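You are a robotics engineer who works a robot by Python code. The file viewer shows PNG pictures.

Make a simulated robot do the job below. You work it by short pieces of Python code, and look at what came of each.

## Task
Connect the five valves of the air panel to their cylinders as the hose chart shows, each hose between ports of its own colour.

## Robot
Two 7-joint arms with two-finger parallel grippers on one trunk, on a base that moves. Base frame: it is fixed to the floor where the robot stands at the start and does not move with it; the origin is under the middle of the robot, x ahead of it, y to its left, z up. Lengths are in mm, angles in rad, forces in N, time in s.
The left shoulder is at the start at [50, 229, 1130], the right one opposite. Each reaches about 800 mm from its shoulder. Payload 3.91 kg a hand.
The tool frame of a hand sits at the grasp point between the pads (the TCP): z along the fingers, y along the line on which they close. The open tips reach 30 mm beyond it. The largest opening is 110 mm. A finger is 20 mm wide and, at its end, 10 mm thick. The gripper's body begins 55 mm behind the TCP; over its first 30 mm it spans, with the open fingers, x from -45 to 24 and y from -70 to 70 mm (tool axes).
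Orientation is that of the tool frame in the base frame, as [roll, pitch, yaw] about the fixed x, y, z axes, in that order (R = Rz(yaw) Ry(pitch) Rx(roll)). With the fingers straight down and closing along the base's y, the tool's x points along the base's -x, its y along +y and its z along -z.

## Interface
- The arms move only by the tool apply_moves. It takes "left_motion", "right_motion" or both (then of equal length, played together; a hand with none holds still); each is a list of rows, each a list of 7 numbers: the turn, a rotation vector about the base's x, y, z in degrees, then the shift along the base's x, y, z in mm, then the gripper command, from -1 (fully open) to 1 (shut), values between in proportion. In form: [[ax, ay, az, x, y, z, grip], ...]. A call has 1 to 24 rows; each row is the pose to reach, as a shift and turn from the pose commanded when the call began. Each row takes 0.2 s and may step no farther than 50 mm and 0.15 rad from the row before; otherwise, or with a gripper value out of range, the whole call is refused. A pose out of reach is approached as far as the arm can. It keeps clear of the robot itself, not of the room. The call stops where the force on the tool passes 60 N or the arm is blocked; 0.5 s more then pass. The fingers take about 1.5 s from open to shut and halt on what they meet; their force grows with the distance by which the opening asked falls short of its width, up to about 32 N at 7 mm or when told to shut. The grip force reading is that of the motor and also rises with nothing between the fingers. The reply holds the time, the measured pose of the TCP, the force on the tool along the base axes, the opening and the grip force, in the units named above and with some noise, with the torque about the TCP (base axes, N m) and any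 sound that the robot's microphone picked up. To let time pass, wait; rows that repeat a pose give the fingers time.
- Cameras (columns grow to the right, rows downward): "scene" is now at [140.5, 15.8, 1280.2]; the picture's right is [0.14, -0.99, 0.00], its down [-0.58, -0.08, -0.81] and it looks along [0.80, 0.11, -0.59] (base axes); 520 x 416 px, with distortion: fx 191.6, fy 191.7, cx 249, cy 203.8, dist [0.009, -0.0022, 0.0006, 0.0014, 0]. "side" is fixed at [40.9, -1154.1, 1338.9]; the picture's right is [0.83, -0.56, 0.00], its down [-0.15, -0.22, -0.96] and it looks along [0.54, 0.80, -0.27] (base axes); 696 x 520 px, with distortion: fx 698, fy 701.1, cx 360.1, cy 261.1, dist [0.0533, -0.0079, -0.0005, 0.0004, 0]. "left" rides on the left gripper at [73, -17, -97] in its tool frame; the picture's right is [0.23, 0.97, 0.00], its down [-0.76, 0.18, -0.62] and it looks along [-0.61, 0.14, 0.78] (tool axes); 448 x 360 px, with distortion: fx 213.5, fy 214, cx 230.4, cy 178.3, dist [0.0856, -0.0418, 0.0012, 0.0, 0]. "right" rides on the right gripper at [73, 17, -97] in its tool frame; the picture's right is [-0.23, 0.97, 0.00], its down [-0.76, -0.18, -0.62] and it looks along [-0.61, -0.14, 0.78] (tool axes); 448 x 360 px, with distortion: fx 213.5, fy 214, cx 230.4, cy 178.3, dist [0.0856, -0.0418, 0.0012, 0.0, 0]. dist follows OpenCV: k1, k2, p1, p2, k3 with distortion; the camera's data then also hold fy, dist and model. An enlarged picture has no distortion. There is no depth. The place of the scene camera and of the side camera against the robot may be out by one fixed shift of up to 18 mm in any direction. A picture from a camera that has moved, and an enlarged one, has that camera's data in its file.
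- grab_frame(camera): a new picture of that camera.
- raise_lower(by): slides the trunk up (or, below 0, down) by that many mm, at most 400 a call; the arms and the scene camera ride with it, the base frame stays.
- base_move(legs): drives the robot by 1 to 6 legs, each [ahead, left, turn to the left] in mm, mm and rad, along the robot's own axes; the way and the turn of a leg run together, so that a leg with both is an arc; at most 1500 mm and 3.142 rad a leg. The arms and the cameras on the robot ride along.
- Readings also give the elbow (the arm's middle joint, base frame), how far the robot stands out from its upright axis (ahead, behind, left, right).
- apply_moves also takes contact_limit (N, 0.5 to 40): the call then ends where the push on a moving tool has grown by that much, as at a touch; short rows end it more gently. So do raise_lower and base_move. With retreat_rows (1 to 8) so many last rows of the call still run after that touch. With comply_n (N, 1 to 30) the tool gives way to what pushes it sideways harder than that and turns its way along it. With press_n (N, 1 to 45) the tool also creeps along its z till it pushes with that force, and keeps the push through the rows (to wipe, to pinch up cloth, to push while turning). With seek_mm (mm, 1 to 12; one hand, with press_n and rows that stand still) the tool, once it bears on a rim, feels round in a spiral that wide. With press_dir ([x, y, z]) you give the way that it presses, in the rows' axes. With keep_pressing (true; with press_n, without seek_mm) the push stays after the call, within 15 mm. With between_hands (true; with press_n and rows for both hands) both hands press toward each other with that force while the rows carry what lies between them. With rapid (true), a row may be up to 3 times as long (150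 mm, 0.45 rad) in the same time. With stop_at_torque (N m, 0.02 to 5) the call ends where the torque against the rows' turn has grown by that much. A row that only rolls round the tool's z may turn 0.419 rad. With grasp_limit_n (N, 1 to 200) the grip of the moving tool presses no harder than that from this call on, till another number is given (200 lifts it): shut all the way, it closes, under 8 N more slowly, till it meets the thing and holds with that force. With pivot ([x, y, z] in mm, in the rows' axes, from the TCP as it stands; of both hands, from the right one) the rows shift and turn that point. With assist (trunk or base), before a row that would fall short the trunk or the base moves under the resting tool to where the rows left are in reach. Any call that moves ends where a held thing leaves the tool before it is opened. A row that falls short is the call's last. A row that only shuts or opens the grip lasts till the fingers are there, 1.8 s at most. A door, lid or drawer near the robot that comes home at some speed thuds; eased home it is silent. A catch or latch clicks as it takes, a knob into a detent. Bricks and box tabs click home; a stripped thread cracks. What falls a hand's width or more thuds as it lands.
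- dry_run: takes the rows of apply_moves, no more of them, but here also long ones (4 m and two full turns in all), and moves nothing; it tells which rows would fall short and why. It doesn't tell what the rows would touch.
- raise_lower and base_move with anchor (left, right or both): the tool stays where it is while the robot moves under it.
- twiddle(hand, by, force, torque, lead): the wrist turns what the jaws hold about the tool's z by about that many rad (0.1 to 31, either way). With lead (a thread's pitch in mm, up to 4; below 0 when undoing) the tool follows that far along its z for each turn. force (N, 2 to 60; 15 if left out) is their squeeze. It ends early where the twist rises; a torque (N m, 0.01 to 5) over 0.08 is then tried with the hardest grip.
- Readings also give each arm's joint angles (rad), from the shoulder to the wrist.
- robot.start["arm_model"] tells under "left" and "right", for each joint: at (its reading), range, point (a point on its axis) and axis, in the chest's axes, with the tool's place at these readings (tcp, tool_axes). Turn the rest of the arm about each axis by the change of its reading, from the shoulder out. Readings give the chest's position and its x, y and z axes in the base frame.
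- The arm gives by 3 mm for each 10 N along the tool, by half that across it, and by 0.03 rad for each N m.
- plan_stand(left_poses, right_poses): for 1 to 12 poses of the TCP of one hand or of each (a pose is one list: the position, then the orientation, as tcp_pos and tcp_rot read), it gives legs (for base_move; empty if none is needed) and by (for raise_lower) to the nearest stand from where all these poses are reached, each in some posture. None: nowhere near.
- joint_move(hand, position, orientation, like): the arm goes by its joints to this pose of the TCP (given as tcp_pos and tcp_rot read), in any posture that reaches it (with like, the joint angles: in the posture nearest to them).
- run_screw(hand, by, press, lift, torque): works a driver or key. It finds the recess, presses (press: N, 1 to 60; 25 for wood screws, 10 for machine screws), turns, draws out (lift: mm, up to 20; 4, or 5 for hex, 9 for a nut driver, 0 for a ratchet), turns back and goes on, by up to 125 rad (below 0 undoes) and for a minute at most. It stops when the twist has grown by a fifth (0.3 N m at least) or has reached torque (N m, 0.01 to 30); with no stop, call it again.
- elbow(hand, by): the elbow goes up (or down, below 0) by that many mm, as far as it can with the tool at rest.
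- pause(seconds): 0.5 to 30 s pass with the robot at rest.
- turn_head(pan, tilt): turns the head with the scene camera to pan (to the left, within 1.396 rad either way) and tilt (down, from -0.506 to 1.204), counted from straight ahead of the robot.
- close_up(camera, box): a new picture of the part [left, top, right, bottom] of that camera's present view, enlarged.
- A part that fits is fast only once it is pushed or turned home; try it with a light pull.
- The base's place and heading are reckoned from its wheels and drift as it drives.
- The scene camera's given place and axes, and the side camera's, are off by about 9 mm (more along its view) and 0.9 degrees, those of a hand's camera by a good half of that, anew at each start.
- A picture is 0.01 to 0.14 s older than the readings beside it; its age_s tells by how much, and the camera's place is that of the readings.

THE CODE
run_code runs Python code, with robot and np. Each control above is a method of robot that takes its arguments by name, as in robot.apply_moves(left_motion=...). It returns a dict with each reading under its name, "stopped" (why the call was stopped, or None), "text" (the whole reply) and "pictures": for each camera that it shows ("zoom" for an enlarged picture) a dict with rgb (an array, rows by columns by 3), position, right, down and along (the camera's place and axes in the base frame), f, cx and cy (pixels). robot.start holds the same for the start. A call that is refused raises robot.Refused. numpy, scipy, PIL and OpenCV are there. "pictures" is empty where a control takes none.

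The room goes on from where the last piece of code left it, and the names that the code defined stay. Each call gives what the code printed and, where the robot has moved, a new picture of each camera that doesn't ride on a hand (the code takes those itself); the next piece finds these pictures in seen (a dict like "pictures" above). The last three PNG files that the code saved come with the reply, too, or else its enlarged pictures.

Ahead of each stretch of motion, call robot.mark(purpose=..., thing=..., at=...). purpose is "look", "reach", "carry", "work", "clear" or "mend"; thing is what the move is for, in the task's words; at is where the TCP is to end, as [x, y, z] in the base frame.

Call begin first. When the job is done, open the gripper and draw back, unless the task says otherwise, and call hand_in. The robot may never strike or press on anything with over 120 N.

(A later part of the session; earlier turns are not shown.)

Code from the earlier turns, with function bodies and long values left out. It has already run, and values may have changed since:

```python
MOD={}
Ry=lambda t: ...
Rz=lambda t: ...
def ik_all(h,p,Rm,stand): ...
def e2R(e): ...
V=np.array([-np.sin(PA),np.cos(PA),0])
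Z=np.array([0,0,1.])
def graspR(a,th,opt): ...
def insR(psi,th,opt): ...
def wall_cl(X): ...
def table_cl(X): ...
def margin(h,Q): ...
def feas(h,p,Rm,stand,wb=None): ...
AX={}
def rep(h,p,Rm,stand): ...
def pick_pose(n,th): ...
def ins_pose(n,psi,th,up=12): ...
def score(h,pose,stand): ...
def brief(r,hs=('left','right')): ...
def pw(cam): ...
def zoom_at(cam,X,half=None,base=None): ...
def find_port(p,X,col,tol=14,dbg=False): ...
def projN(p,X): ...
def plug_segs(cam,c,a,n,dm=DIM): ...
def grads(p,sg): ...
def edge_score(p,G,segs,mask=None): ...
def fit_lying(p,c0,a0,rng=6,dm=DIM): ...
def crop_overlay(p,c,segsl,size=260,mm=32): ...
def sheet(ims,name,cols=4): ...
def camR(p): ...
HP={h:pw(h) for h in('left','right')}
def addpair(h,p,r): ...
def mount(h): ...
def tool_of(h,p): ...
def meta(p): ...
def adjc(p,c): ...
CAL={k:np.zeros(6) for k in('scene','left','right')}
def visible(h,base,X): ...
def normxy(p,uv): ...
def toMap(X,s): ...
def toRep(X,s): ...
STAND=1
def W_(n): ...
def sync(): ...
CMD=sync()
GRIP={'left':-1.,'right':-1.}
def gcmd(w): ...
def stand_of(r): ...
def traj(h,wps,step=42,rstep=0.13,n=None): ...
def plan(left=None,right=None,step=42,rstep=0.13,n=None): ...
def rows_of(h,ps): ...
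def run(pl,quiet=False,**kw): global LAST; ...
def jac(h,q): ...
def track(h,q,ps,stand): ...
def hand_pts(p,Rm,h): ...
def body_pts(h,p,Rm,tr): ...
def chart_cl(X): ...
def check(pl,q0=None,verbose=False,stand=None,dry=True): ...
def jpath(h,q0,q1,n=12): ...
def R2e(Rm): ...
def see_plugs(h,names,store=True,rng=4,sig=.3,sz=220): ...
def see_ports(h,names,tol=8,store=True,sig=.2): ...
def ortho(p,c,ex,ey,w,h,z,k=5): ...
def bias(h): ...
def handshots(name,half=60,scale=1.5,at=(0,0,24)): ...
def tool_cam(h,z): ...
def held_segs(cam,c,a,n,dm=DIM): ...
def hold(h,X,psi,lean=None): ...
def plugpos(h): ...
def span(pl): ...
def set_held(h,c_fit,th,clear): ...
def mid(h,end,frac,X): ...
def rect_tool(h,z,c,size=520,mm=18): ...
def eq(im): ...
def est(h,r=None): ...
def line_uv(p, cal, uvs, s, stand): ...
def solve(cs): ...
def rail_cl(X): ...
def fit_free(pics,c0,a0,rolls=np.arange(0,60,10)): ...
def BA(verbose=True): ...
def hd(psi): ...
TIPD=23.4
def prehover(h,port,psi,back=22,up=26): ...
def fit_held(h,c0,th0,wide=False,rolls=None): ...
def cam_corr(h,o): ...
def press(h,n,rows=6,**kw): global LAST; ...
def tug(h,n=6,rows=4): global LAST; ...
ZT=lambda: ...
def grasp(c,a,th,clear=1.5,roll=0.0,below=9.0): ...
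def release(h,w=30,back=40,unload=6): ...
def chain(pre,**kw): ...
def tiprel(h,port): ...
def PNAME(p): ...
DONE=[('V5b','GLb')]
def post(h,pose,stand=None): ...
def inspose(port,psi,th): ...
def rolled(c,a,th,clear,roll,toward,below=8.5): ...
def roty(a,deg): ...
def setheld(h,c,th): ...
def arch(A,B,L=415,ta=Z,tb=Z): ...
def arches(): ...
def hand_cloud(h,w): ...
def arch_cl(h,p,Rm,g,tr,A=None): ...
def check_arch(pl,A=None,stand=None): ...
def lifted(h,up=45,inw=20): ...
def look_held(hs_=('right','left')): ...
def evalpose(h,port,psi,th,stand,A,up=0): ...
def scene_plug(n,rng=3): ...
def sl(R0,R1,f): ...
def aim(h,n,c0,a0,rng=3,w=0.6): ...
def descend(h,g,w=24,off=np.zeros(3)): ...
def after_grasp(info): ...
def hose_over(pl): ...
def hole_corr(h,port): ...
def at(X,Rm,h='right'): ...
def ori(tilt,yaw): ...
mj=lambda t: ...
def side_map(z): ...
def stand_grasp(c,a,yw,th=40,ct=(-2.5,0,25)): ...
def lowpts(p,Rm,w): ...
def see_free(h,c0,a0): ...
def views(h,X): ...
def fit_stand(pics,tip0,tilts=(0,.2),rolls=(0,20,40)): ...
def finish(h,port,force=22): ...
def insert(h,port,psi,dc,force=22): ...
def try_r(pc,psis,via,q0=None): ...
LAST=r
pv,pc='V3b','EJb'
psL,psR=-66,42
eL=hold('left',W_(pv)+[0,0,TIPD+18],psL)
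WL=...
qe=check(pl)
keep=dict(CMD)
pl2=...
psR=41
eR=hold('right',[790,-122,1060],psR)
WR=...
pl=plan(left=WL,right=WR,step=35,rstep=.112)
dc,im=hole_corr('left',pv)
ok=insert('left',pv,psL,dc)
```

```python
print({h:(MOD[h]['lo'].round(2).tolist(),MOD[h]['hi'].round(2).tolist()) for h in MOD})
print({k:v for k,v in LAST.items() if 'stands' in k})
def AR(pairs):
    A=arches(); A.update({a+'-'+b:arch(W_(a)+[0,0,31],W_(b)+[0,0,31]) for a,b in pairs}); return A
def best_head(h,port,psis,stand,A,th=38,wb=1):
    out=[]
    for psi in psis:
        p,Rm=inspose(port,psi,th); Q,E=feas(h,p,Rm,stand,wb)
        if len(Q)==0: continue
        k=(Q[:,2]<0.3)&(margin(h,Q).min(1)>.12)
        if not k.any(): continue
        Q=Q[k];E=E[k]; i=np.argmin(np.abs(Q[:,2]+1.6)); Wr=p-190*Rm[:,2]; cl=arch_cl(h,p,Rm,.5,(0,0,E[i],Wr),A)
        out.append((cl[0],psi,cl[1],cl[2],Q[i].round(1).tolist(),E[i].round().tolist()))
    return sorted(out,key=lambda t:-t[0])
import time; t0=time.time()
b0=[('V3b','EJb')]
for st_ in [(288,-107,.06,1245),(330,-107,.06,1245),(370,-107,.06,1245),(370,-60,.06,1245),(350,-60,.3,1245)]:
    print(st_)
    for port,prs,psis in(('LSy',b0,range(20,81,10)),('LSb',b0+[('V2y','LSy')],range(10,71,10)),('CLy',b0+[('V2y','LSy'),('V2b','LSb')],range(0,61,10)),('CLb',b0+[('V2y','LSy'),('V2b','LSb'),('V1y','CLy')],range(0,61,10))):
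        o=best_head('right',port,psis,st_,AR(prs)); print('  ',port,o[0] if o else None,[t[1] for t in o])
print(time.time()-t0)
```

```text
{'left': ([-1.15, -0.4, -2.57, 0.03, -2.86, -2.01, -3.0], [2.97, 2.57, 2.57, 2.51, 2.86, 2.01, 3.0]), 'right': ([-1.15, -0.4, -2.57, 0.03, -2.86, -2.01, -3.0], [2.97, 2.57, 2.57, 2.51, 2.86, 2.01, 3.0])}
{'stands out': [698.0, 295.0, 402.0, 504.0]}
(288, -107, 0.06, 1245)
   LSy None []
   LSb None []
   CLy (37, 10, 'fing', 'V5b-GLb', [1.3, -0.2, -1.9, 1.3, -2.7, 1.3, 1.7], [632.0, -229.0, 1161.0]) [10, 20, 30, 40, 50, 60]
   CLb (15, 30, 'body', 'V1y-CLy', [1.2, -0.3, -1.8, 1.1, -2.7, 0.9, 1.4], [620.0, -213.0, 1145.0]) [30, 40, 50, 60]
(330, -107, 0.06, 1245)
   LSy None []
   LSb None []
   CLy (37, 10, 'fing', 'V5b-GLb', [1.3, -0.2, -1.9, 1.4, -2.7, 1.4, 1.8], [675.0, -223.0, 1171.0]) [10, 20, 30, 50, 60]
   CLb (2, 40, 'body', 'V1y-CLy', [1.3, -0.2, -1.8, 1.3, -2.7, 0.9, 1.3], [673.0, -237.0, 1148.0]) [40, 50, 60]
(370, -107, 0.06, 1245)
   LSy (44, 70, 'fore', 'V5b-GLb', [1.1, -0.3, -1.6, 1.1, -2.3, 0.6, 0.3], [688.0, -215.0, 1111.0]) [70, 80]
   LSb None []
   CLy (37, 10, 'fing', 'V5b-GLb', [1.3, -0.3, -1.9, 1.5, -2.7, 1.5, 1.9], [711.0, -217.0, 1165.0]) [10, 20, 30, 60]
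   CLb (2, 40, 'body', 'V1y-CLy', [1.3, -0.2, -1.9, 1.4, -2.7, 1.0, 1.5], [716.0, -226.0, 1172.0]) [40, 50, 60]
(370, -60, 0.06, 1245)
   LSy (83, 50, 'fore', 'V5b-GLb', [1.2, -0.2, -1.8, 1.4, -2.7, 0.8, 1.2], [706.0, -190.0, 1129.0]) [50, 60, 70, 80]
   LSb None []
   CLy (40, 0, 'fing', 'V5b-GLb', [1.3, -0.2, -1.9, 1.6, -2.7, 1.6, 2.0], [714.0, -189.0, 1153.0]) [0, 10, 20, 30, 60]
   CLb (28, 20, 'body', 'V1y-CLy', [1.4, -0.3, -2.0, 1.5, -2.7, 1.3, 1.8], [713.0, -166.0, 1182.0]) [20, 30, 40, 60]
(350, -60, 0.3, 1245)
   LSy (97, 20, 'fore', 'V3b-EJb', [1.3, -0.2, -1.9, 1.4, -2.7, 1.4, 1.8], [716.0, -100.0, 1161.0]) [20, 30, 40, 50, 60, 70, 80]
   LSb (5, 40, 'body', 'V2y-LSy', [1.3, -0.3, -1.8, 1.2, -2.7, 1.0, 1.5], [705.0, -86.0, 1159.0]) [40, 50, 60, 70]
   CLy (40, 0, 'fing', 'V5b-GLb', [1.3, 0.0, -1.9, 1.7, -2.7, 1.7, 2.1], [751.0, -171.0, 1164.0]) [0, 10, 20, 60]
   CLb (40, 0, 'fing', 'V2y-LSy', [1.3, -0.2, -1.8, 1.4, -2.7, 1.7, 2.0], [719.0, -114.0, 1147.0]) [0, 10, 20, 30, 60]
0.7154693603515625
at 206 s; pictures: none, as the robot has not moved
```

```python
b0=[('V3b','EJb')]; S1_=b0+[('V2y','LSy')]; S2_=S1_+[('V2b','LSb')]; S3_=S2_+[('V1y','CLy')]
A0,A1,A2,A3=AR(b0),AR(S1_),AR(S2_),AR(S3_)
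def pick_ok(h,n,stand,th=38):
    g=grasp(W_(n),AX[n],th,2,0,8.5); Q,E=feas(h,g[0],g[1],stand,1)
    if len(Q)==0: return 0
    k=Q[:,2]<0.3
    return round(float(margin(h,Q[k]).min(1).max()),2) if k.any() else 0
import itertools
res=[]; t0=time.time()
for x,y,yaw,z in itertools.product((320,345,370),(-110,-70),(.25,.4,.55),(1220,1270)):
    st_=(x,y,yaw,z); row=[]
    for h,port,A_,psis in(('right','LSy',A0,(30,45,60)),('right','LSb',A1,(15,25,35,45)),('right','CLy',A2,(0,15,30)),('right','CLb',A3,(0,15,25,35)),('left','V2y',A0,(-55,-65)),('left','V2b',A1,(-60,-66,-72,-78)),('left','V1y',A2,(-66,-72,-78,-84)),('left','V1b',A3,(-66,-72,-78,-84))):
        o=best_head(h,port,psis,st_,A_); row.append(f'{o[0][0]}@{o[0][1]}' if o else '--')
    print(st_,row,[pick_ok(h,n,st_) for h,n in(('left','H1L'),('right','H1R'),('left','H7L'),('right','H7R'),('left','H9N'),('left','H10N'))])
print(time.time()-t0)
```

```text
(320, -110, 0.25, 1220) ['96@45', '--', '40@0', '34@15', '24@-65', '-4@-72', '-22@-72', '-4@-66'] [0.26, 0.2, 0.09, 0.4, 0.36, 0.37]
(320, -110, 0.25, 1270) ['102@45', '--', '40@0', '34@15', '24@-65', '-9@-66', '-24@-66', '--'] [0.31, 0.19, 0.08, 0.47, 0.41, 0.45]
(320, -110, 0.4, 1220) ['96@30', '0@45', '40@0', '40@0', '22@-55', '-21@-60', '--', '--'] [0.36, 0.3, 0, 0.37, 0.32, 0.37]
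(320, -110, 0.4, 1270) ['117@30', '0@45', '40@0', '40@0', '22@-55', '--', '--', '--'] [0.37, 0.3, 0, 0.5, 0.37, 0.43]
(320, -110, 0.55, 1220) ['72@30', '24@25', '40@0', '40@0', '--', '--', '--', '--'] [0.4, 0.4, 0, 0.32, 0.28, 0.34]
(320, -110, 0.55, 1270) ['102@30', '24@25', '40@0', '40@0', '--', '--', '--', '--'] [0.38, 0.41, 0, 0.44, 0, 0.37]
(320, -70, 0.25, 1220) ['110@30', '--', '40@0', '40@0', '24@-65', '1@-72', '-16@-72', '3@-72'] [0.21, 0.26, 0, 0.43, 0.38, 0]
(320, -70, 0.25, 1270) ['125@30', '--', '40@0', '40@0', '24@-65', '-3@-72', '-21@-66', '-1@-66'] [0.35, 0.26, 0, 0.48, 0.44, 0.08]
(320, -70, 0.4, 1220) ['82@30', '24@25', '40@0', '40@0', '24@-65', '-19@-60', '--', '--'] [0.29, 0.35, 0, 0.41, 0.35, 0.19]
(320, -70, 0.4, 1270) ['112@30', '11@35', '40@0', '40@0', '22@-55', '-22@-60', '--', '--'] [0.37, 0.36, 0, 0.47, 0.38, 0.44]
(320, -70, 0.55, 1220) ['67@45', '37@15', '40@0', '40@0', '--', '--', '--', '--'] [0.28, 0.44, 0, 0.36, 0.31, 0.36]
(320, -70, 0.55, 1270) ['95@30', '37@15', '40@0', '40@0', '--', '--', '--', '--'] [0.41, 0.4, 0, 0.49, 0.33, 0.38]
(345, -110, 0.25, 1220) ['87@45', '--', '40@0', '34@15', '24@-65', '4@-78', '-14@-78', '4@-72'] [0.2, 0.16, 0.11, 0.38, 0.36, 0.38]
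(345, -110, 0.25, 1270) ['98@45', '--', '40@0', '34@15', '24@-65', '1@-72', '-15@-72', '2@-72'] [0.28, 0.16, 0.1, 0.45, 0.43, 0.47]
(345, -110, 0.4, 1220) ['81@30', '0@45', '40@0', '40@0', '24@-65', '-10@-66', '-26@-66', '-8@-66'] [0.29, 0.26, 0, 0.3, 0.36, 0.35]
(345, -110, 0.4, 1270) ['108@30', '--', '40@0', '40@0', '24@-65', '-14@-66', '--', '--'] [0.32, 0.26, 0, 0.43, 0.41, 0.42]
(345, -110, 0.55, 1220) ['53@30', '24@25', '37@0', '40@0', '22@-55', '--', '--', '--'] [0.4, 0.37, 0, 0.25, 0.32, 0.35]
(345, -110, 0.55, 1270) ['86@30', '11@35', '40@0', '40@0', '--', '--', '--', '--'] [0.34, 0.36, 0, 0.38, 0.36, 0.4]
(345, -70, 0.25, 1220) ['91@30', '--', '40@0', '40@0', '24@-65', '12@-78', '-7@-78', '11@-78'] [0.15, 0.25, 0, 0.41, 0.36, 0]
(345, -70, 0.25, 1270) ['117@30', '--', '40@0', '40@0', '24@-65', '9@-78', '-9@-78', '9@-72'] [0.29, 0.26, 0, 0.44, 0.43, 0]
(345, -70, 0.4, 1220) ['68@30', '11@35', '40@0', '40@0', '24@-65', '-4@-72', '-21@-72', '-2@-66'] [0.24, 0.34, 0, 0.34, 0.36, 0]
(345, -70, 0.4, 1270) ['102@45', '11@35', '40@0', '40@0', '24@-65', '-8@-66', '-24@-66', '--'] [0.37, 0.35, 0, 0.42, 0.42, 0.3]
(345, -70, 0.55, 1220) ['51@45', '37@15', '35@15', '34@15', '22@-55', '-21@-60', '--', '--'] [0.29, 0.44, 0, 0.29, 0.34, 0.35]
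(345, -70, 0.55, 1270) ['91@30', '37@15', '40@0', '40@0', '22@-55', '--', '--', '--'] [0.38, 0.41, 0, 0.42, 0.38, 0.41]
(370, -110, 0.25, 1220) ['71@45', '--', '40@0', '34@15', '24@-65', '12@-78', '-7@-84', '12@-78'] [0.15, 0.12, 0.11, 0.31, 0.39, 0.37]
(370, -110, 0.25, 1270) ['92@45', '--', '40@0', '34@15', '24@-65', '11@-78', '-7@-78', '11@-78'] [0.21, 0.14, 0.11, 0.44, 0.46, 0.45]
(370, -110, 0.4, 1220) ['62@30', '0@45', '37@0', '40@0', '24@-65', '-1@-72', '-18@-72', '0@-72'] [0.23, 0.22, 0, 0.23, 0.35, 0.38]
(370, -110, 0.4, 1270) ['92@30', '--', '40@0', '40@0', '24@-65', '-3@-72', '-19@-72', '-2@-66'] [0.29, 0.23, 0, 0.37, 0.41, 0.45]
(370, -110, 0.55, 1220) ['39@45', '24@25', '40@0', '33@0', '24@-65', '-14@-66', '--', '--'] [0.33, 0.33, 0, 0.18, 0.33, 0.36]
(370, -110, 0.55, 1270) ['83@45', '11@35', '40@0', '40@0', '22@-55', '-21@-60', '--', '--'] [0.32, 0.33, 0, 0.32, 0.38, 0.4]
(370, -70, 0.25, 1220) ['77@30', '--', '40@0', '40@0', '24@-65', '19@-78', '-1@-84', '18@-78'] [0.1, 0.21, 0, 0.34, 0.19, 0]
(370, -70, 0.25, 1270) ['104@30', '--', '40@0', '40@0', '24@-65', '18@-78', '0@-84', '18@-78'] [0.24, 0.22, 0, 0.42, 0.46, 0]
(370, -70, 0.4, 1220) ['49@30', '11@35', '36@0', '40@0', '24@-65', '7@-78', '-12@-78', '6@-72'] [0.18, 0.29, 0, 0.27, 0.38, 0]
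(370, -70, 0.4, 1270) ['96@45', '11@35', '40@0', '40@0', '24@-65', '3@-72', '-14@-72', '5@-72'] [0.32, 0.3, 0, 0.37, 0.41, 0.08]
(370, -70, 0.55, 1220) ['47@45', '37@15', '36@0', '26@0', '24@-65', '-10@-66', '-25@-66', '-7@-66'] [0.28, 0.38, 0, 0.23, 0.34, 0.27]
(370, -70, 0.55, 1270) ['102@45', '37@15', '40@0', '40@0', '24@-65', '-18@-60', '--', '--'] [0.36, 0.39, 0, 0.36, 0.39, 0.41]
5.036255598068237
at 206 s; pictures: none, as the robot has not moved
```

```python
def best_head(h,port,psis,stand,A,th=38,wb=1,q3=(-1.9,-1.6,-1.3)):
    out=[]
    for psi in psis:
        p,Rm=inspose(port,psi,th); Q,E=feas(h,p,Rm,stand,wb)
        if len(Q)==0: continue
        k=(Q[:,2]<0.3)&(margin(h,Q).min(1)>.12)&(Q[:,3]>.45)
        if not k.any(): continue
        Q=Q[k];E=E[k]; i=np.argmin(np.abs(Q[:,2]+1.5)); Wr=p-190*Rm[:,2]; cl=arch_cl(h,p,Rm,.5,(0,0,E[i],Wr),A)
        out.append((cl[0],psi,cl[1],cl[2],Q[i].round(1).tolist(),E[i].round().tolist()))
    return sorted(out,key=lambda t:-t[0])
for st_ in [(288,-107,.06,1245),(330,-107,.06,1245),(370,-107,.06,1245),(370,-107,.06,1170),(370,-70,.25,1245),(370,-70,.25,1170),(370,-70,.4,1245),(370,-70,.4,1170)]:
    print(st_)
    for port,A_ in(('V2b',A1),('V1y',A2),('V1b',A3)):
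        row=[]
        for th in(26,32,38,44):
            o=best_head('left',port,range(-95,-14,5),st_,A_,th); row.append(f'{th}: {o[0][0]}@{o[0][1]} {o[0][2]} {o[0][3]}' if o else '--')
        print('   ',port,row)
```

```text
(288, -107, 0.06, 1245)
    V2b ['26: -1@-20 cam V2y-LSy', '32: -3@-70 fore V2y-LSy', '38: -3@-70 fore V2y-LSy', '44: 0@-75 fore V2y-LSy']
    V1y ['26: -3@-25 cam V2y-LSy', '32: -3@-20 cam V2b-LSb', '38: -3@-20 cam V2b-LSb', '44: 1@-15 cam V2b-LSb']
    V1b ['26: -3@-15 cam V2b-LSb', '32: -8@-65 fore V2b-LSb', '38: -3@-65 fore V2b-LSb', '44: 5@-70 fore V2b-LSb']
(330, -107, 0.06, 1245)
    V2b ['26: 10@-80 fore V2y-LSy', '32: 13@-80 fore V2y-LSy', '38: 13@-85 fore V2y-LSy', '44: 15@-80 fore V2y-LSy']
    V1y ['26: -3@-25 cam V2y-LSy', '32: -3@-20 cam V2b-LSb', '38: -3@-20 cam V2b-LSb', '44: 1@-85 fore V2b-LSb']
    V1b ['26: 1@-75 fore V2b-LSb', '32: 7@-75 fore V2b-LSb', '38: 12@-80 fore V2b-LSb', '44: 17@-80 fore V2b-LSb']
(370, -107, 0.06, 1245)
    V2b ['26: 25@-85 fore V2y-LSy', '32: 26@-85 fore V2y-LSy', '38: 27@-90 fore V2y-LSy', '44: 28@-90 fore V2y-LSy']
    V1y ['26: -3@-25 cam V2y-LSy', '32: 0@-85 fore V2b-LSb', '38: 6@-90 fore V2b-LSb', '44: 11@-95 fore V2b-LSb']
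    V1b ['26: 14@-80 fore V2b-LSb', '32: 19@-85 fore V2b-LSb', '38: 24@-85 fore V2b-LSb', '44: 28@-90 fore V2b-LSb']
(370, -107, 0.06, 1170)
    V2b ['26: 28@-85 fore V2y-LSy', '32: 27@-90 fore V2y-LSy', '38: 26@-90 fore V2y-LSy', '44: 24@-90 fore V2y-LSy']
    V1y ['26: -3@-25 cam V2y-LSy', '32: -3@-90 fore V2b-LSb', '38: 1@-90 fore V2b-LSb', '44: 4@-95 fore V2b-LSb']
    V1b ['26: 15@-80 fore V2b-LSb', '32: 18@-85 fore V2b-LSb', '38: 21@-85 fore V2b-LSb', '44: 22@-90 fore V2b-LSb']
(370, -70, 0.25, 1245)
    V2b ['26: 17@-80 fore V2y-LSy', '32: 19@-80 fore V2y-LSy', '38: 19@-85 fore V2y-LSy', '44: 19@-85 fore V2y-LSy']
    V1y ['26: -3@-25 cam V2y-LSy', '32: -3@-20 cam V2b-LSb', '38: -2@-85 fore V2b-LSb', '44: 4@-90 fore V2b-LSb']
    V1b ['26: 9@-75 fore V2b-LSb', '32: 13@-80 fore V2b-LSb', '38: 18@-80 fore V2b-LSb', '44: 21@-85 fore V2b-LSb']
(370, -70, 0.25, 1170)
    V2b ['26: 21@-85 fore V2y-LSy', '32: 22@-85 fore V2y-LSy', '38: 21@-85 fore V2y-LSy', '44: 18@-85 fore V2y-LSy']
    V1y ['26: -3@-25 cam V2y-LSy', '32: -3@-20 cam V2b-LSb', '38: -3@-20 cam V2b-LSb', '44: 1@-85 fore V2b-LSb']
    V1b ['26: 11@-80 fore V2b-LSb', '32: 14@-80 fore V2b-LSb', '38: 16@-80 fore V2b-LSb', '44: 17@-85 fore V2b-LSb']
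(370, -70, 0.4, 1245)
    V2b ['26: 1@-70 fore V2y-LSy', '32: 3@-75 fore V2y-LSy', '38: 5@-75 fore V2y-LSy', '44: 5@-75 fore V2y-LSy']
    V1y ['26: -3@-25 cam V2y-LSy', '32: -3@-20 cam V2b-LSb', '38: -3@-20 cam V2b-LSb', '44: 1@-15 cam V2b-LSb']
    V1b ['26: -5@-70 fore V2b-LSb', '32: 0@-70 fore V2b-LSb', '38: 5@-70 fore V2b-LSb', '44: 10@-75 fore V2b-LSb']
(370, -70, 0.4, 1170)
    V2b ['26: 8@-75 fore V2y-LSy', '32: 7@-80 fore V2y-LSy', '38: 7@-80 fore V2y-LSy', '44: 5@-80 fore V2y-LSy']
    V1y ['26: -3@-25 cam V2y-LSy', '32: -3@-20 cam V2b-LSb', '38: -3@-20 cam V2b-LSb', '44: 1@-15 cam V2b-LSb']
    V1b ['26: -1@-70 fore V2b-LSb', '32: 2@-75 fore V2b-LSb', '38: 5@-75 fore V2b-LSb', '44: 8@-75 fore V2b-LSb']
at 206 s; pictures: none, as the robot has not moved
```

```python
cL,aL,im1=scene_plug('H7L'); cR,aR,im2=scene_plug('H7R',rng=8); sheet([im1,im2],'a.png',2); print(cL,aL,cR,aR)
S2=pw('scene'); zs=adjc(zoom_at('scene',cL,base=adjc(S2,CAL['scene'])),CAL['scene']); zd=side_map(zoom_at('side',cL,base=side_map(pw('side'))))
sheet([ortho(zs,cL,aL,np.cross(Z,aL),120,80,ZT()+0,5),ortho(zs,cL,aL,np.cross(Z,aL),120,80,ZT()+10,5)],'b.png',2)
def best_head(h,port,psis,stand,A,th=38,wb=1,q3=-1.5):
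    out=[]
    for psi in psis:
        p,Rm=inspose(port,psi,th); Q,E=feas(h,p,Rm,stand,wb)
        if len(Q)==0: continue
        k=(Q[:,2]<0.3)&(margin(h,Q).min(1)>.12)&(Q[:,3]>.45)
        if not k.any(): continue
        Q=Q[k];E=E[k]; i=np.argmin(np.abs(Q[:,2]-q3)); Wr=p-190*Rm[:,2]; cl=arch_cl(h,p,Rm,.5,(0,0,E[i],Wr),A)
        out.append((cl[0],psi,cl[1],cl[2],Q[i].round(1).tolist(),E[i].round().tolist()))
    return sorted(out,key=lambda t:-t[0])
for st_ in [(370,-107,.06,1270),(370,-70,.25,1270),(370,-70,.32,1270),(370,-70,.4,1270),(375,-50,.32,1270),(375,-90,.48,1270)]:
    print(st_)
    for port,A_ in(('V2b',A1),('V1y',A2),('V1b',A3)):
        row=[]
        for th,q3 in((38,-1.5),(38,-2.0),(38,-2.4),(44,-2.0)):
            o=best_head('left',port,range(-95,-44,4),st_,A_,th,q3=q3); row.append(f'{o[0][0]}@{o[0][1]} {o[0][2]} q4 {o[0][4][3]} E{o[0][5][1:]}' if o else '--')
        print('   ',port,row)
    for th in(26,38): o=best_head('right','LSb',range(10,90,5),st_,A1,th); print('    LSb',th,[(t[0],t[1]) for t in o])
```

```text
scene H7L [-0.2  0.2  0. ] 1.5
 scene H7R [-0.2  0.2  0. ] -1.9
[698.4 -48.1 857. ] [-0.1  1.   0. ] [ 727.3 -489.7  857. ] [ 0. -1.  0.]
(370, -107, 0.06, 1270)
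    V2b ['27@-83 fore q4 0.9 E[310.0, 1174.0]', '30@-91 fing q4 0.7 E[278.0, 1203.0]', '30@-91 fing q4 0.7 E[258.0, 1233.0]', '30@-91 fing q4 0.8 E[283.0, 1214.0]']
    V1y ['7@-91 fore q4 0.7 E[287.0, 1171.0]', '15@-91 fore q4 0.7 E[283.0, 1202.0]', '19@-91 fore q4 0.7 E[270.0, 1223.0]', '22@-95 fore q4 0.6 E[275.0, 1209.0]']
    V1b ['24@-87 fore q4 0.7 E[306.0, 1175.0]', '30@-87 fing q4 0.7 E[301.0, 1207.0]', '30@-91 fore q4 0.5 E[271.0, 1212.0]', '30@-91 fing q4 0.7 E[293.0, 1213.0]']
    LSb 26 []
    LSb 38 []
(370, -70, 0.25, 1270)
    V2b ['18@-83 fore q4 0.6 E[283.0, 1164.0]', '23@-83 fore q4 0.6 E[280.0, 1193.0]', '24@-83 fore q4 0.6 E[264.0, 1218.0]', '24@-83 fore q4 0.7 E[282.0, 1204.0]']
    V1y ['-1@-83 fore q4 0.5 E[290.0, 1163.0]', '5@-83 fore q4 0.5 E[287.0, 1193.0]', '7@-83 fore q4 0.5 E[277.0, 1210.0]', '11@-83 fore q4 0.6 E[292.0, 1205.0]']
    V1b ['17@-79 fore q4 0.6 E[316.0, 1165.0]', '22@-79 fore q4 0.6 E[314.0, 1194.0]', '25@-79 fore q4 0.6 E[299.0, 1219.0]', '27@-83 fore q4 0.5 E[298.0, 1203.0]']
    LSb 26 [(-3, 70), (-3, 75), (-3, 80), (-3, 85)]
    LSb 38 [(-3, 55), (-3, 60), (-3, 65), (-3, 70), (-3, 75), (-7, 80), (-13, 85)]
(370, -70, 0.32, 1270)
    V2b ['11@-79 fore q4 0.5 E[271.0, 1161.0]', '15@-79 fore q4 0.5 E[269.0, 1192.0]', '16@-79 fore q4 0.5 E[254.0, 1213.0]', '16@-79 fore q4 0.6 E[270.0, 1203.0]']
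    V1y ['-7@-79 fore q4 0.5 E[278.0, 1165.0]', '-3@-79 fore q4 0.5 E[277.0, 1186.0]', '-1@-79 fore q4 0.5 E[266.0, 1204.0]', '5@-79 fore q4 0.6 E[280.0, 1203.0]']
    V1b ['11@-75 fore q4 0.6 E[305.0, 1162.0]', '16@-75 fore q4 0.6 E[304.0, 1193.0]', '17@-75 fore q4 0.6 E[290.0, 1214.0]', '20@-79 fore q4 0.5 E[285.0, 1195.0]']
    LSb 26 [(14, 40), (-3, 75), (-3, 80), (-3, 85)]
    LSb 38 [(0, 45), (-3, 50), (-3, 55), (-3, 60), (-3, 65), (-3, 70), (-3, 75), (-7, 80), (-13, 85)]
(370, -70, 0.4, 1270)
    V2b ['1@-71 fore q4 0.6 E[275.0, 1155.0]', '5@-71 fore q4 0.6 E[274.0, 1191.0]', '5@-71 fore q4 0.6 E[259.0, 1216.0]', '8@-75 fore q4 0.5 E[250.0, 1197.0]']
    V1y ['-16@-71 fore q4 0.6 E[284.0, 1160.0]', '-12@-71 fore q4 0.6 E[283.0, 1191.0]', '-10@-71 fore q4 0.6 E[269.0, 1213.0]', '-5@-71 fore q4 0.6 E[282.0, 1201.0]']
    V1b ['2@-67 fore q4 0.6 E[310.0, 1162.0]', '5@-67 fore q4 0.6 E[307.0, 1198.0]', '6@-67 fore q4 0.6 E[295.0, 1218.0]', '13@-71 fore q4 0.5 E[287.0, 1199.0]']
    LSb 26 [(27, 30), (20, 35), (14, 40), (-3, 75), (-3, 80), (-3, 85)]
    LSb 38 [(11, 35), (5, 40), (0, 45), (-3, 50), (-3, 55), (-3, 60), (-3, 65), (-3, 70), (-3, 75), (-7, 80), (-13, 85)]
(375, -50, 0.32, 1270)
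    V2b ['16@-83 fore q4 0.5 E[273.0, 1161.0]', '21@-79 fore q4 0.7 E[294.0, 1196.0]', '21@-79 fore q4 0.7 E[276.0, 1222.0]', '21@-83 fore q4 0.6 E[275.0, 1198.0]']
    V1y ['-3@-79 fore q4 0.6 E[308.0, 1162.0]', '3@-79 fore q4 0.6 E[305.0, 1197.0]', '5@-79 fore q4 0.6 E[292.0, 1216.0]', '10@-83 fore q4 0.5 E[287.0, 1199.0]']
    V1b ['17@-79 fore q4 0.5 E[314.0, 1166.0]', '21@-79 fore q4 0.5 E[312.0, 1190.0]', '23@-79 fore q4 0.5 E[300.0, 1210.0]', '25@-79 body q4 0.6 E[316.0, 1202.0]']
    LSb 26 [(27, 30), (20, 35), (-3, 75), (-3, 80), (-3, 85)]
    LSb 38 [(5, 40), (0, 45), (-3, 50), (-3, 55), (-3, 60), (-3, 65), (-3, 70), (-3, 75), (-7, 80), (-13, 85)]
(375, -90, 0.48, 1270)
    V2b ['-8@-67 fore q4 0.5 E[249.0, 1160.0]', '-5@-67 fore q4 0.5 E[248.0, 1190.0]', '-5@-67 fore q4 0.5 E[235.0, 1210.0]', '-4@-67 fore q4 0.6 E[245.0, 1199.0]']
    V1y ['-28@-63 fore q4 0.6 E[275.0, 1156.0]', '-25@-63 fore q4 0.6 E[275.0, 1192.0]', '-24@-63 fore q4 0.6 E[261.0, 1217.0]', '-13@-67 fore q4 0.5 E[251.0, 1197.0]']
    V1b ['-6@-63 fore q4 0.5 E[278.0, 1161.0]', '-4@-63 fore q4 0.5 E[277.0, 1189.0]', '-3@-63 fore q4 0.5 E[266.0, 1209.0]', '2@-63 fore q4 0.5 E[276.0, 1199.0]']
    LSb 26 [(27, 30), (20, 35), (14, 40), (8, 45), (-3, 75), (-3, 80), (-4, 85)]
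    LSb 38 [(18, 30), (11, 35), (5, 40), (0, 45), (-3, 50), (-3, 55), (-3, 60), (-3, 65), (-3, 70), (-3, 75), (-7, 80), (-13, 85)]
at 206 s; pictures: a.png, b.png
```

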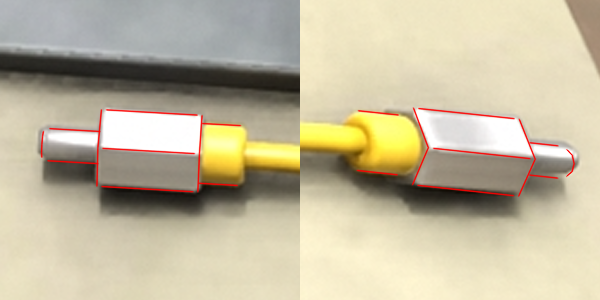

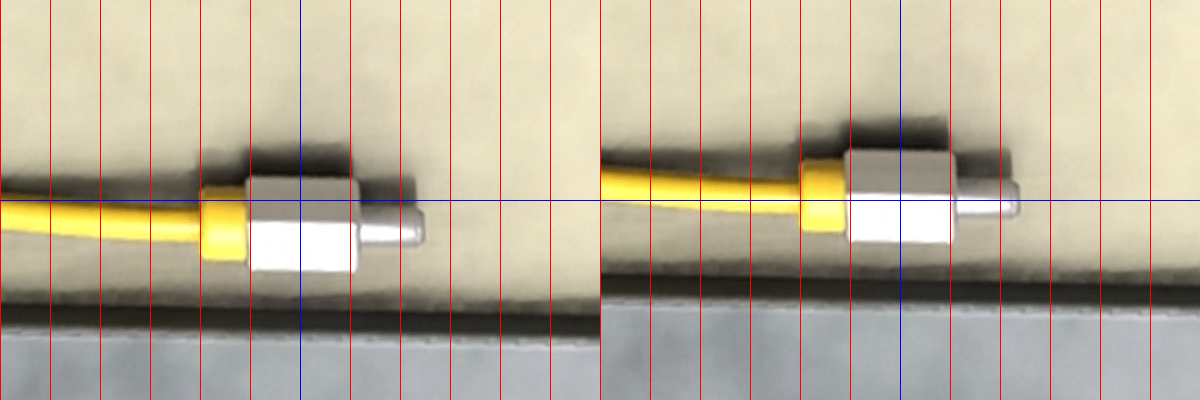

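```python
thL=34
gL=grasp(cL,aL,thL,clear=2.0,below=8.5); gR=grasp(cR,aR,36,clear=2.0,below=8.5); print(post('left',gL),post('right',gR))
pre,out=release('left',w=28,unload=3); R0=CMD['left'][1]
eR=hold('right',W_(pc)+[0,0,TIPD+18],psR)
waitL=(np.array([715,135,1000.]),sl(R0,gL[1],.7),gcmd(30))
WL=[out,(np.array([865,125,1005.]),sl(R0,gL[1],.15),gcmd(28)),(np.array([780,155,1015.]),sl(R0,gL[1],.45),gcmd(30)),waitL]
WR=[hold('right',[805,-120,1015],psR),eR]
pl=chain({'left':pre},left=WL,right=WR,step=36,rstep=.115)
qe=check(pl); check_arch(pl)
```

```text
n 13 m 0.28 q [1.34, -0.13, -2.0, 1.18, -1.74, 1.71, -0.15] E [ 622.    85.3 1170.6] n 14 m 0.48 q [1.38, 0.91, -2.02, 1.71, -2.16, 1.53, -0.53] E [ 564.  -553.5 1201.3]
rows 16 arm-arm 153@15
 l err 0.0 margin 0.55(j6@15) wall 86 rail 562 chart 82 chest 200 lowest 955 q_end [1.62, 0.8, -1.84, 1.89, -1.72, 1.46, -0.32] E [ 541.2  346.9 1255.9]
 r err 0.0 margin 0.22(j5@15) wall 647 rail 50 chart 135 chest 169 lowest 989 q_end [1.25, 0.75, -1.69, 1.93, -2.64, 0.63, 0.96] E [ 589.6 -515.7 1171.8]
 dry: every row is in reach
 arch l [27, 27, 27, 32, 57, 76, 81, 78, 82, 92, 103, 99, 87, 72, 61, 60] (27, 'fing', 'V3y-EJy')
 arch r [43, 43, 43, 42, 38, 35, 33, 32, 31, 30, 30, 29, 25, 21, 17, 16] (16, 'body', 'V3y-EJy')
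at 206 s; pictures: scene, side
```

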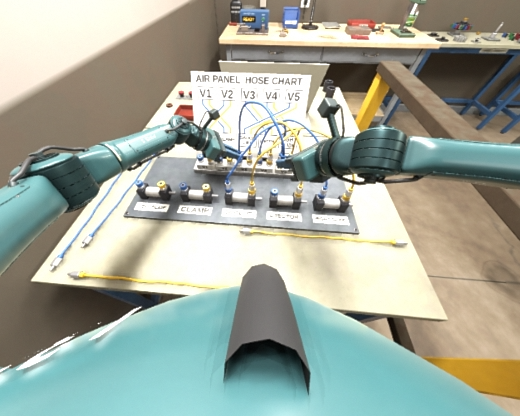

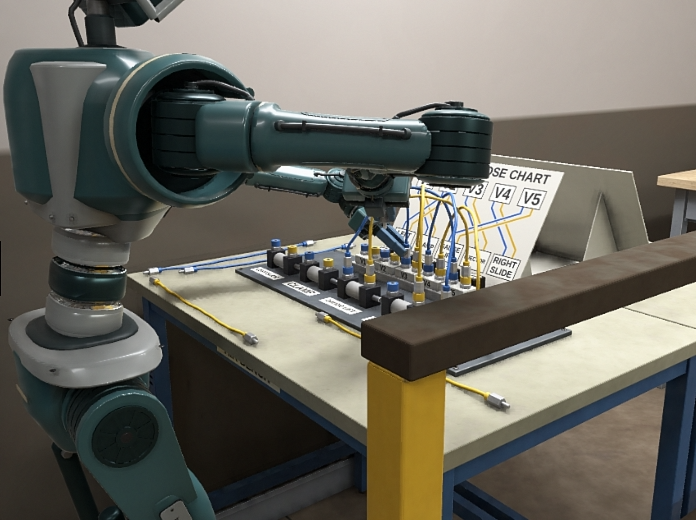

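```python
robot.mark(purpose='carry',thing='blue hose to EJECTOR; left hand toward the next yellow hose',at=eR[0].round().tolist())
r=run(pl); CMD['left']=est('left')
E=np.array(r['right_elbow']); print('rail',rail_cl(toMap(E,STAND))-65)
o=look_held(('right',)); dc,im=hole_corr('right',pc); sheet([im],'b.png',1)
```

```text
t 209.6 stopped: None | base [288.7, -108.3, 0.06] chest [287.6, -105.8, 1254.8]
  l [712.2, 135.6, 1006.1] F [0.7, -0.1, -0.3] w 29.9 g 0.1 q [1.6, 0.81, -1.8, 1.9, -1.74, 1.47, -0.32] E [541.8, 350.1, 1255.4]
  r [796.1, -135.1, 984.7] F [-0.2, 0.7, 0.3] w 17.0 g 32.0 q [1.26, 0.75, -1.71, 1.92, -2.68, 0.62, 0.98] E [589.9, -513.9, 1180.7]
   ["left joints allow a turn about the tool's z of: [2.618, -3.316]", "right joints allow a turn about the tool's z of: [3.316, -4.363]"]
   err l [-1.8  0.7  5.5] [-0.07, -0.51, -0.23]
   err r [-0.1 -0.5  1.6] [-0.01, -0.31, 0.1]
rail 57.990051733319234
 held r c [ 0.3 -0.1 30.3] tilt 37.4 yaw 0.5 roll 0.0 score 4.08 tip [-18.3   0.1  44.5]
 hole corr [-0.3  1.5  0. ] score 5.28 reading corr [0.1 0.1]
at 210 s; pictures: scene, side, a.png, b.png
```

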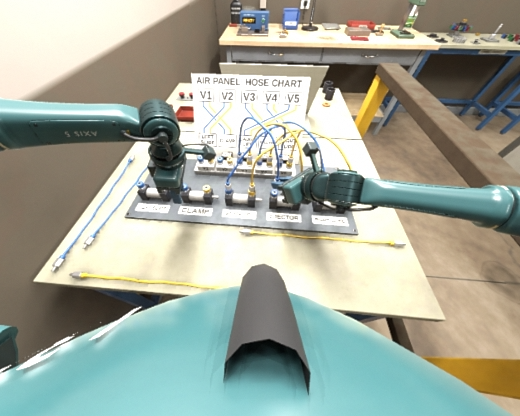

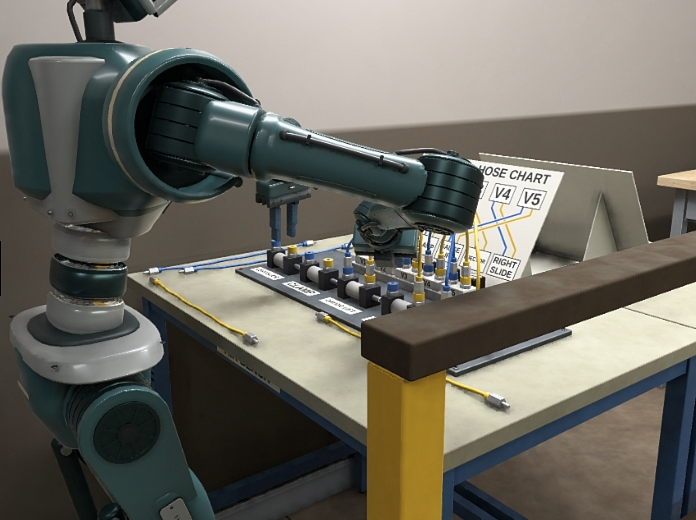

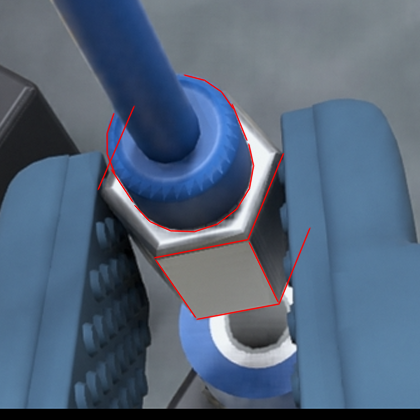

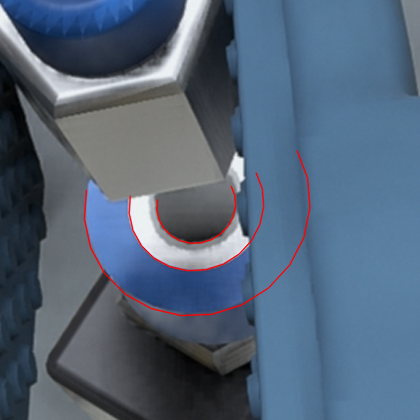

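```python
ok=insert('right',pc,psR,dc); print(ok)
if ok:
    DONE.append((pv,pc))
    hovR=(gR[0]+[0,0,35],gR[1],gcmd(28)); hovL=(gL[0]+[0,0,35],gL[1],gcmd(30))
    pre,out=release('right',w=28,unload=3); R0=CMD['right'][1]
    WR=[out,(np.array([725,-215,1000.]),sl(R0,gR[1],.15),gcmd(28)),(np.array([705,-360,1010.]),sl(R0,gR[1],.5),gcmd(28)),(hovR[0]+[-8,15,50],sl(R0,gR[1],.88),gcmd(28)),hovR]
    RL=CMD['left'][1]; WL=[(np.array([700,60,990.]),sl(RL,gL[1],.4),gcmd(30)),(hovL[0]+[-3,30,35],sl(RL,gL[1],.85),gcmd(30)),hovL]
    pl=chain({'right':pre},right=WR,step=38,rstep=.118)
    N=len(pl['right']); k0=9; plL=plan(left=WL,n=N-k0)['left']; pl['left']=[(*CMD['left'],GRIP['left'])]*(N-len(plL))+plL
    check(pl); check_arch(pl)
```

```text
t 211.6 stopped: stopped in row 6 (right hand): the force on the tool changed by as much as was asked; the commanded pose now lies on the row's line, as far along as the tool got | base [288.7, -108.3, 0.06] chest [287.9, -105.8, 1254.7]
  r [796.1, -133.9, 959.5] F [0.1, -0.2, -2.2] w 17.0 g 31.7 q [1.19, 0.73, -1.69, 1.88, -2.74, 0.59, 0.99] E [589.0, -507.0, 1157.3]
   ["right joints allow a turn about the tool's z of: [3.491, -4.189]", "stopped in row 6 (right hand): the force on the tool changed by as much as was asked; the commanded pose now lies on the row's line, as far along as the tool got"]
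   err r [ 0.8 -1.1  4.5] [-0.01, -0.27, 0.12]
 tip rel [ 0.3  0.9 -5.3]
t 213.2 stopped: None | base [288.7, -108.4, 0.06] chest [285.4, -107.1, 1255.1]
  r [795.9, -134.4, 952.4] F [-1.3, -3.3, 19.3] w 17.0 g 32.1 q [1.13, 0.73, -1.66, 1.86, -2.8, 0.56, 1.0] E [584.5, -511.8, 1148.9]
   ["right joints allow a turn about the tool's z of: [3.491, -4.189]", 'heard: snap']
 tip rel [  0.7   1.3 -12.6]
t 214.2 stopped: None | base [288.8, -108.3, 0.06] chest [287.9, -106.8, 1253.4]
  r [797.5, -134.7, 952.4] F [3.3, 1.4, -7.6] w 17.0 g 32.3 q [1.16, 0.72, -1.68, 1.86, -2.74, 0.59, 0.97] E [584.8, -508.7, 1156.5]
   ["right joints allow a turn about the tool's z of: [3.491, -4.189]"]
   rose 0.5
 tip rel [  0.9   0.5 -12.9]
True
rows 20 arm-arm 87@19
 r err 0.1 margin 0.15(j5@0) wall 646 rail 22 chart 135 chest 155 lowest 928 q_end [1.48, 0.94, -2.06, 1.78, -2.12, 1.56, -0.54] E [ 561.3 -559.8 1225.9]
 l err 0.0 margin 0.27(j6@17) wall 108 rail 348 chart 135 chest 142 lowest 933 q_end [1.42, -0.11, -1.99, 1.26, -1.67, 1.73, -0.13] E [ 628.2   90.5 1199.2]
 dry: every row is in reach
 arch r [6, 6, 6, 12, 23, 35, 57, 70, 73, 86, 87, 91, 98, 100, 90, 80, 73, 68, 66, 66] (6, 'body', 'V3y-EJy')
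 arch l [66, 66, 66, 66, 66, 66, 66, 66, 66, 63, 65, 61, 51, 52, 56, 52, 53, 54, 51, 50] (50, 'body', 'V3b-EJb')
at 214 s; pictures: scene, side
```

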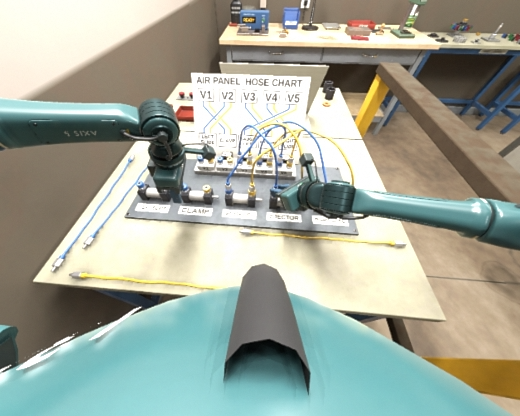

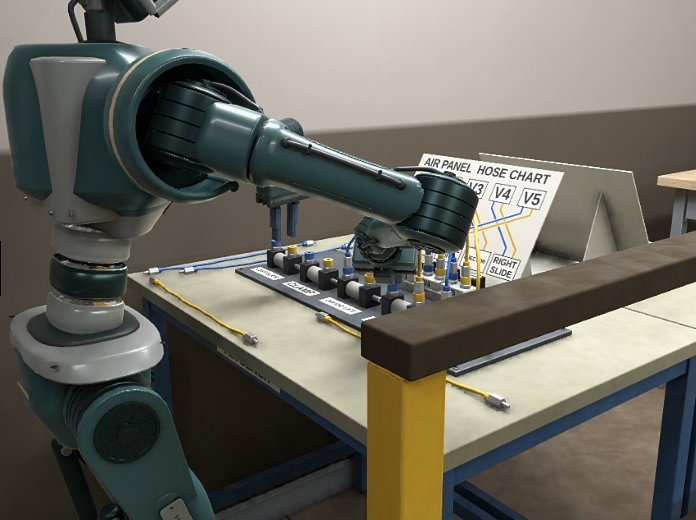

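```python
WR=[out,(np.array([735,-195,1020.]),sl(R0,gR[1],.22),gcmd(28)),(np.array([712,-345,1035.]),sl(R0,gR[1],.6),gcmd(28)),(hovR[0]+[-6,18,52],sl(R0,gR[1],.92),gcmd(28)),hovR]
pl=chain({'right':pre},right=WR,step=38,rstep=.118)
N=len(pl['right']); k0=9; plL=plan(left=WL,n=N-k0)['left']; pl['left']=[(*CMD['left'],GRIP['left'])]*(N-len(plL))+plL
check(pl,dry=False); check_arch(pl)
TR=track('right',LAST['right_joint angles'],pl['right'],stand_of(LAST)); print([int(rail_cl(t[2])-65) for t in TR])
```

```text
rows 21 arm-arm 87@20
 r err 0.1 margin 0.15(j5@0) wall 646 rail 21 chart 135 chest 164 lowest 928 q_end [1.51, 0.93, -2.1, 1.78, -2.1, 1.55, -0.53] E [ 563.8 -558.  1230.7]
 l err 0.0 margin 0.27(j6@18) wall 108 rail 348 chart 135 chest 142 lowest 933 q_end [1.42, -0.11, -2.0, 1.26, -1.67, 1.73, -0.13] E [ 628.3   90.3 1199.6]
 arch r [6, 6, 6, 12, 23, 30, 37, 45, 54, 70, 70, 80, 85, 87, 93, 96, 84, 74, 69, 66, 66] (6, 'body', 'V3y-EJy')
 arch l [66, 66, 66, 66, 66, 66, 66, 66, 66, 63, 64, 65, 54, 51, 54, 55, 52, 54, 54, 51, 50] (50, 'body', 'V3b-EJb')
[32, 28, 25, 21, 24, 48, 66, 82, 94, 104, 112, 118, 122, 125, 126, 125, 121, 116, 109, 97, 91]
at 214 s; pictures: none, as the robot has not moved
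```

```python
robot.mark(purpose='reach',thing='both plugs of the next yellow hose',at=gR[0].round().tolist())
r=run(pl); CMD['right']=est('right')
cL2,aL2,im1=aim('left','H7L',cL,aL); cR2,aR2,im2=aim('right','H7R',cR,aR); sheet([im1,im2],'a.png',2)
z=adjc(zoom_at('left',cL,half=80,base=adjc(HP['left'],CAL['left'])),CAL['left']); sheet([ortho(z,cL2,aL2,np.cross(Z,aL2),100,80,ZT()+zz,6) for zz in(0,9.5)],'b.png',2)
```

```text
t 218.9 stopped: None | base [288.7, -108.3, 0.06] chest [287.0, -108.5, 1251.7]
  r [724.3, -471.8, 919.0] F [-0.3, -0.3, 0.5] w 28.0 g 0.0 q [1.6, 0.9, -2.2, 1.79, -2.05, 1.51, -0.5] E [569.6, -551.2, 1245.5]
  l [701.3, -63.3, 916.1] F [0.9, -0.7, 0.3] w 29.9 g 0.1 q [1.39, -0.09, -1.94, 1.25, -1.72, 1.77, -0.14] E [627.6, 98.4, 1189.3]
   ["left joints allow a turn about the tool's z of: [2.793, -3.142]", "right joints allow a turn about the tool's z of: [3.665, -2.443]"]
   err r [-2.4  0.6  4.5] [0.11, 0.13, -0.08]
   err l [1.9 0.2 0.1] [-0.26, 0.11, 0.37]
 aim l H7L [-1.7 -0.9] yaw -1.9 z err -0.0
 aim r H7R [-1.2  0.5] yaw 1.9 z err 0.0
at 219 s; pictures: scene, side, a.png, b.png
```

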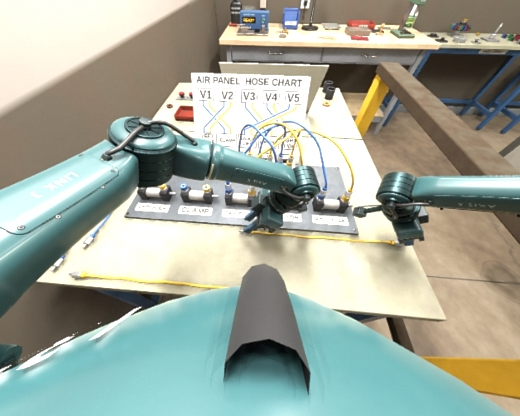

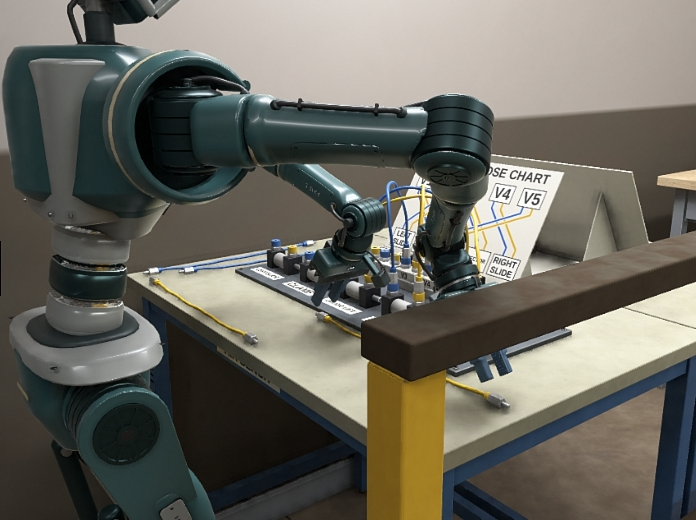

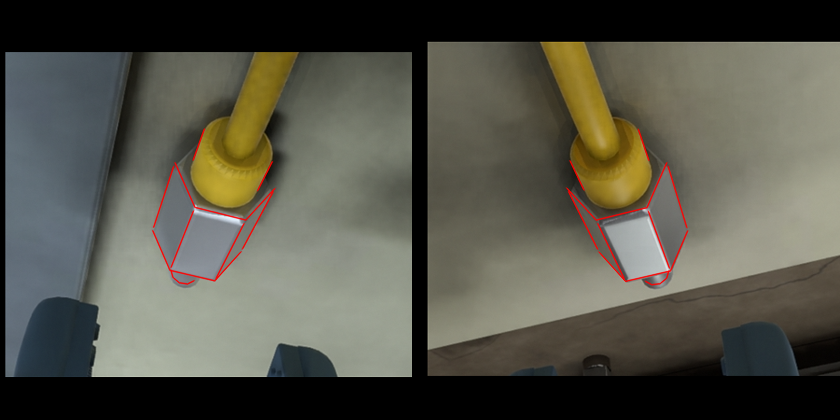

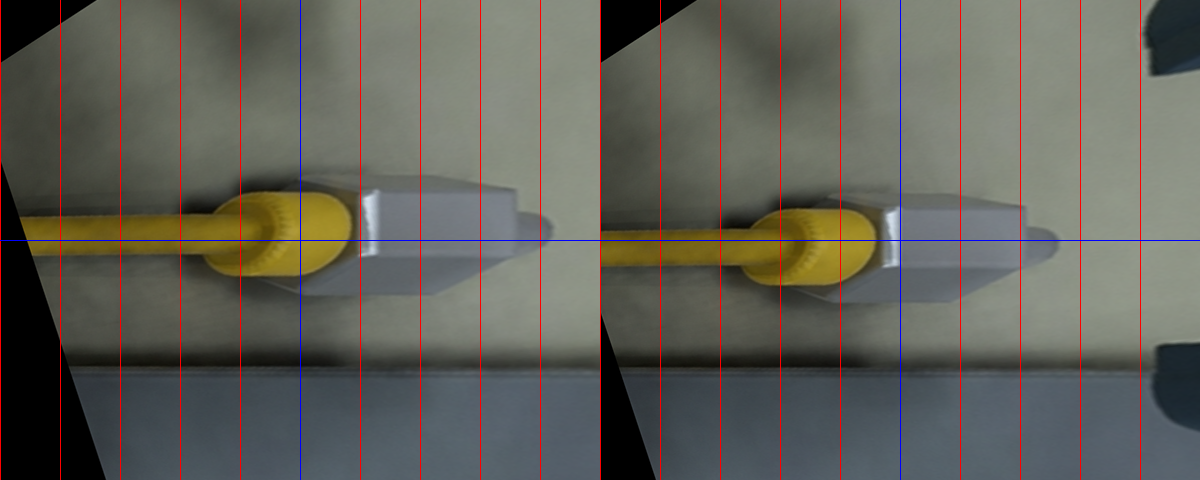

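```python
a_=AX['H7L']*.5+aL2*.5; a_/=np.linalg.norm(a_); aw=np.cross(Z,a_); print(a_,aw)
gU=grasp(cL2,a_,thL,clear=13.0,below=8.5); p0,R0=CMD['left']; g=gcmd(26)
seq=[(p0*.55+gU[0]*.45,sl(R0,gU[1],.6),g),(gU[0]+[0,0,4],gU[1],g),(gU[0]+aw*1,gU[1],g),(gU[0]+aw*6,gU[1],g),(gU[0]+aw*11.5,gU[1],g),(gU[0]+aw*12,gU[1],g),(gU[0]+aw*7,gU[1],g)]
robot.mark(purpose='reach',thing='left plug of the yellow hose, eased off the panel edge',at=(gL[0]+aw*6).round().tolist())
r=run({'left':seq})
z=adjc(zoom_at('left',cL,half=80,base=adjc(HP['left'],CAL['left'])),CAL['left']); sheet([ortho(z,cL2,a_,aw,100,80,ZT()+9.5,6)],'b.png',1)
cL3,aL3,im1=aim('left','H7L',cL2+aw*5,a_,rng=4,w=1.0); sheet([im1],'a.png',1); print('moved',(cL3-cL2)@aw,(cL3-cL2)@a_)
```

```text
[-0.1  1.   0. ] [-1.  -0.1  0. ]
t 220.6 stopped: None | base [288.7, -108.3, 0.06] chest [287.1, -108.5, 1251.7]
  l [693.1, -66.0, 890.9] F [0.4, -0.8, -0.3] w 26.1 g 0.0 q [1.34, -0.11, -1.98, 1.23, -1.76, 1.73, -0.14] E [624.4, 89.1, 1174.8]
   ["left joints allow a turn about the tool's z of: [2.793, -3.142]"]
   err l [ 1.8 -0.4 -1.3] [0.17, 0.2, 0.37]
 aim l H7L [-1.1  0.2] yaw 0.4 z err -1.3
moved 6.064409354205196 0.22606255031447586
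at 221 s; pictures: scene, side, b.png, a.png
```

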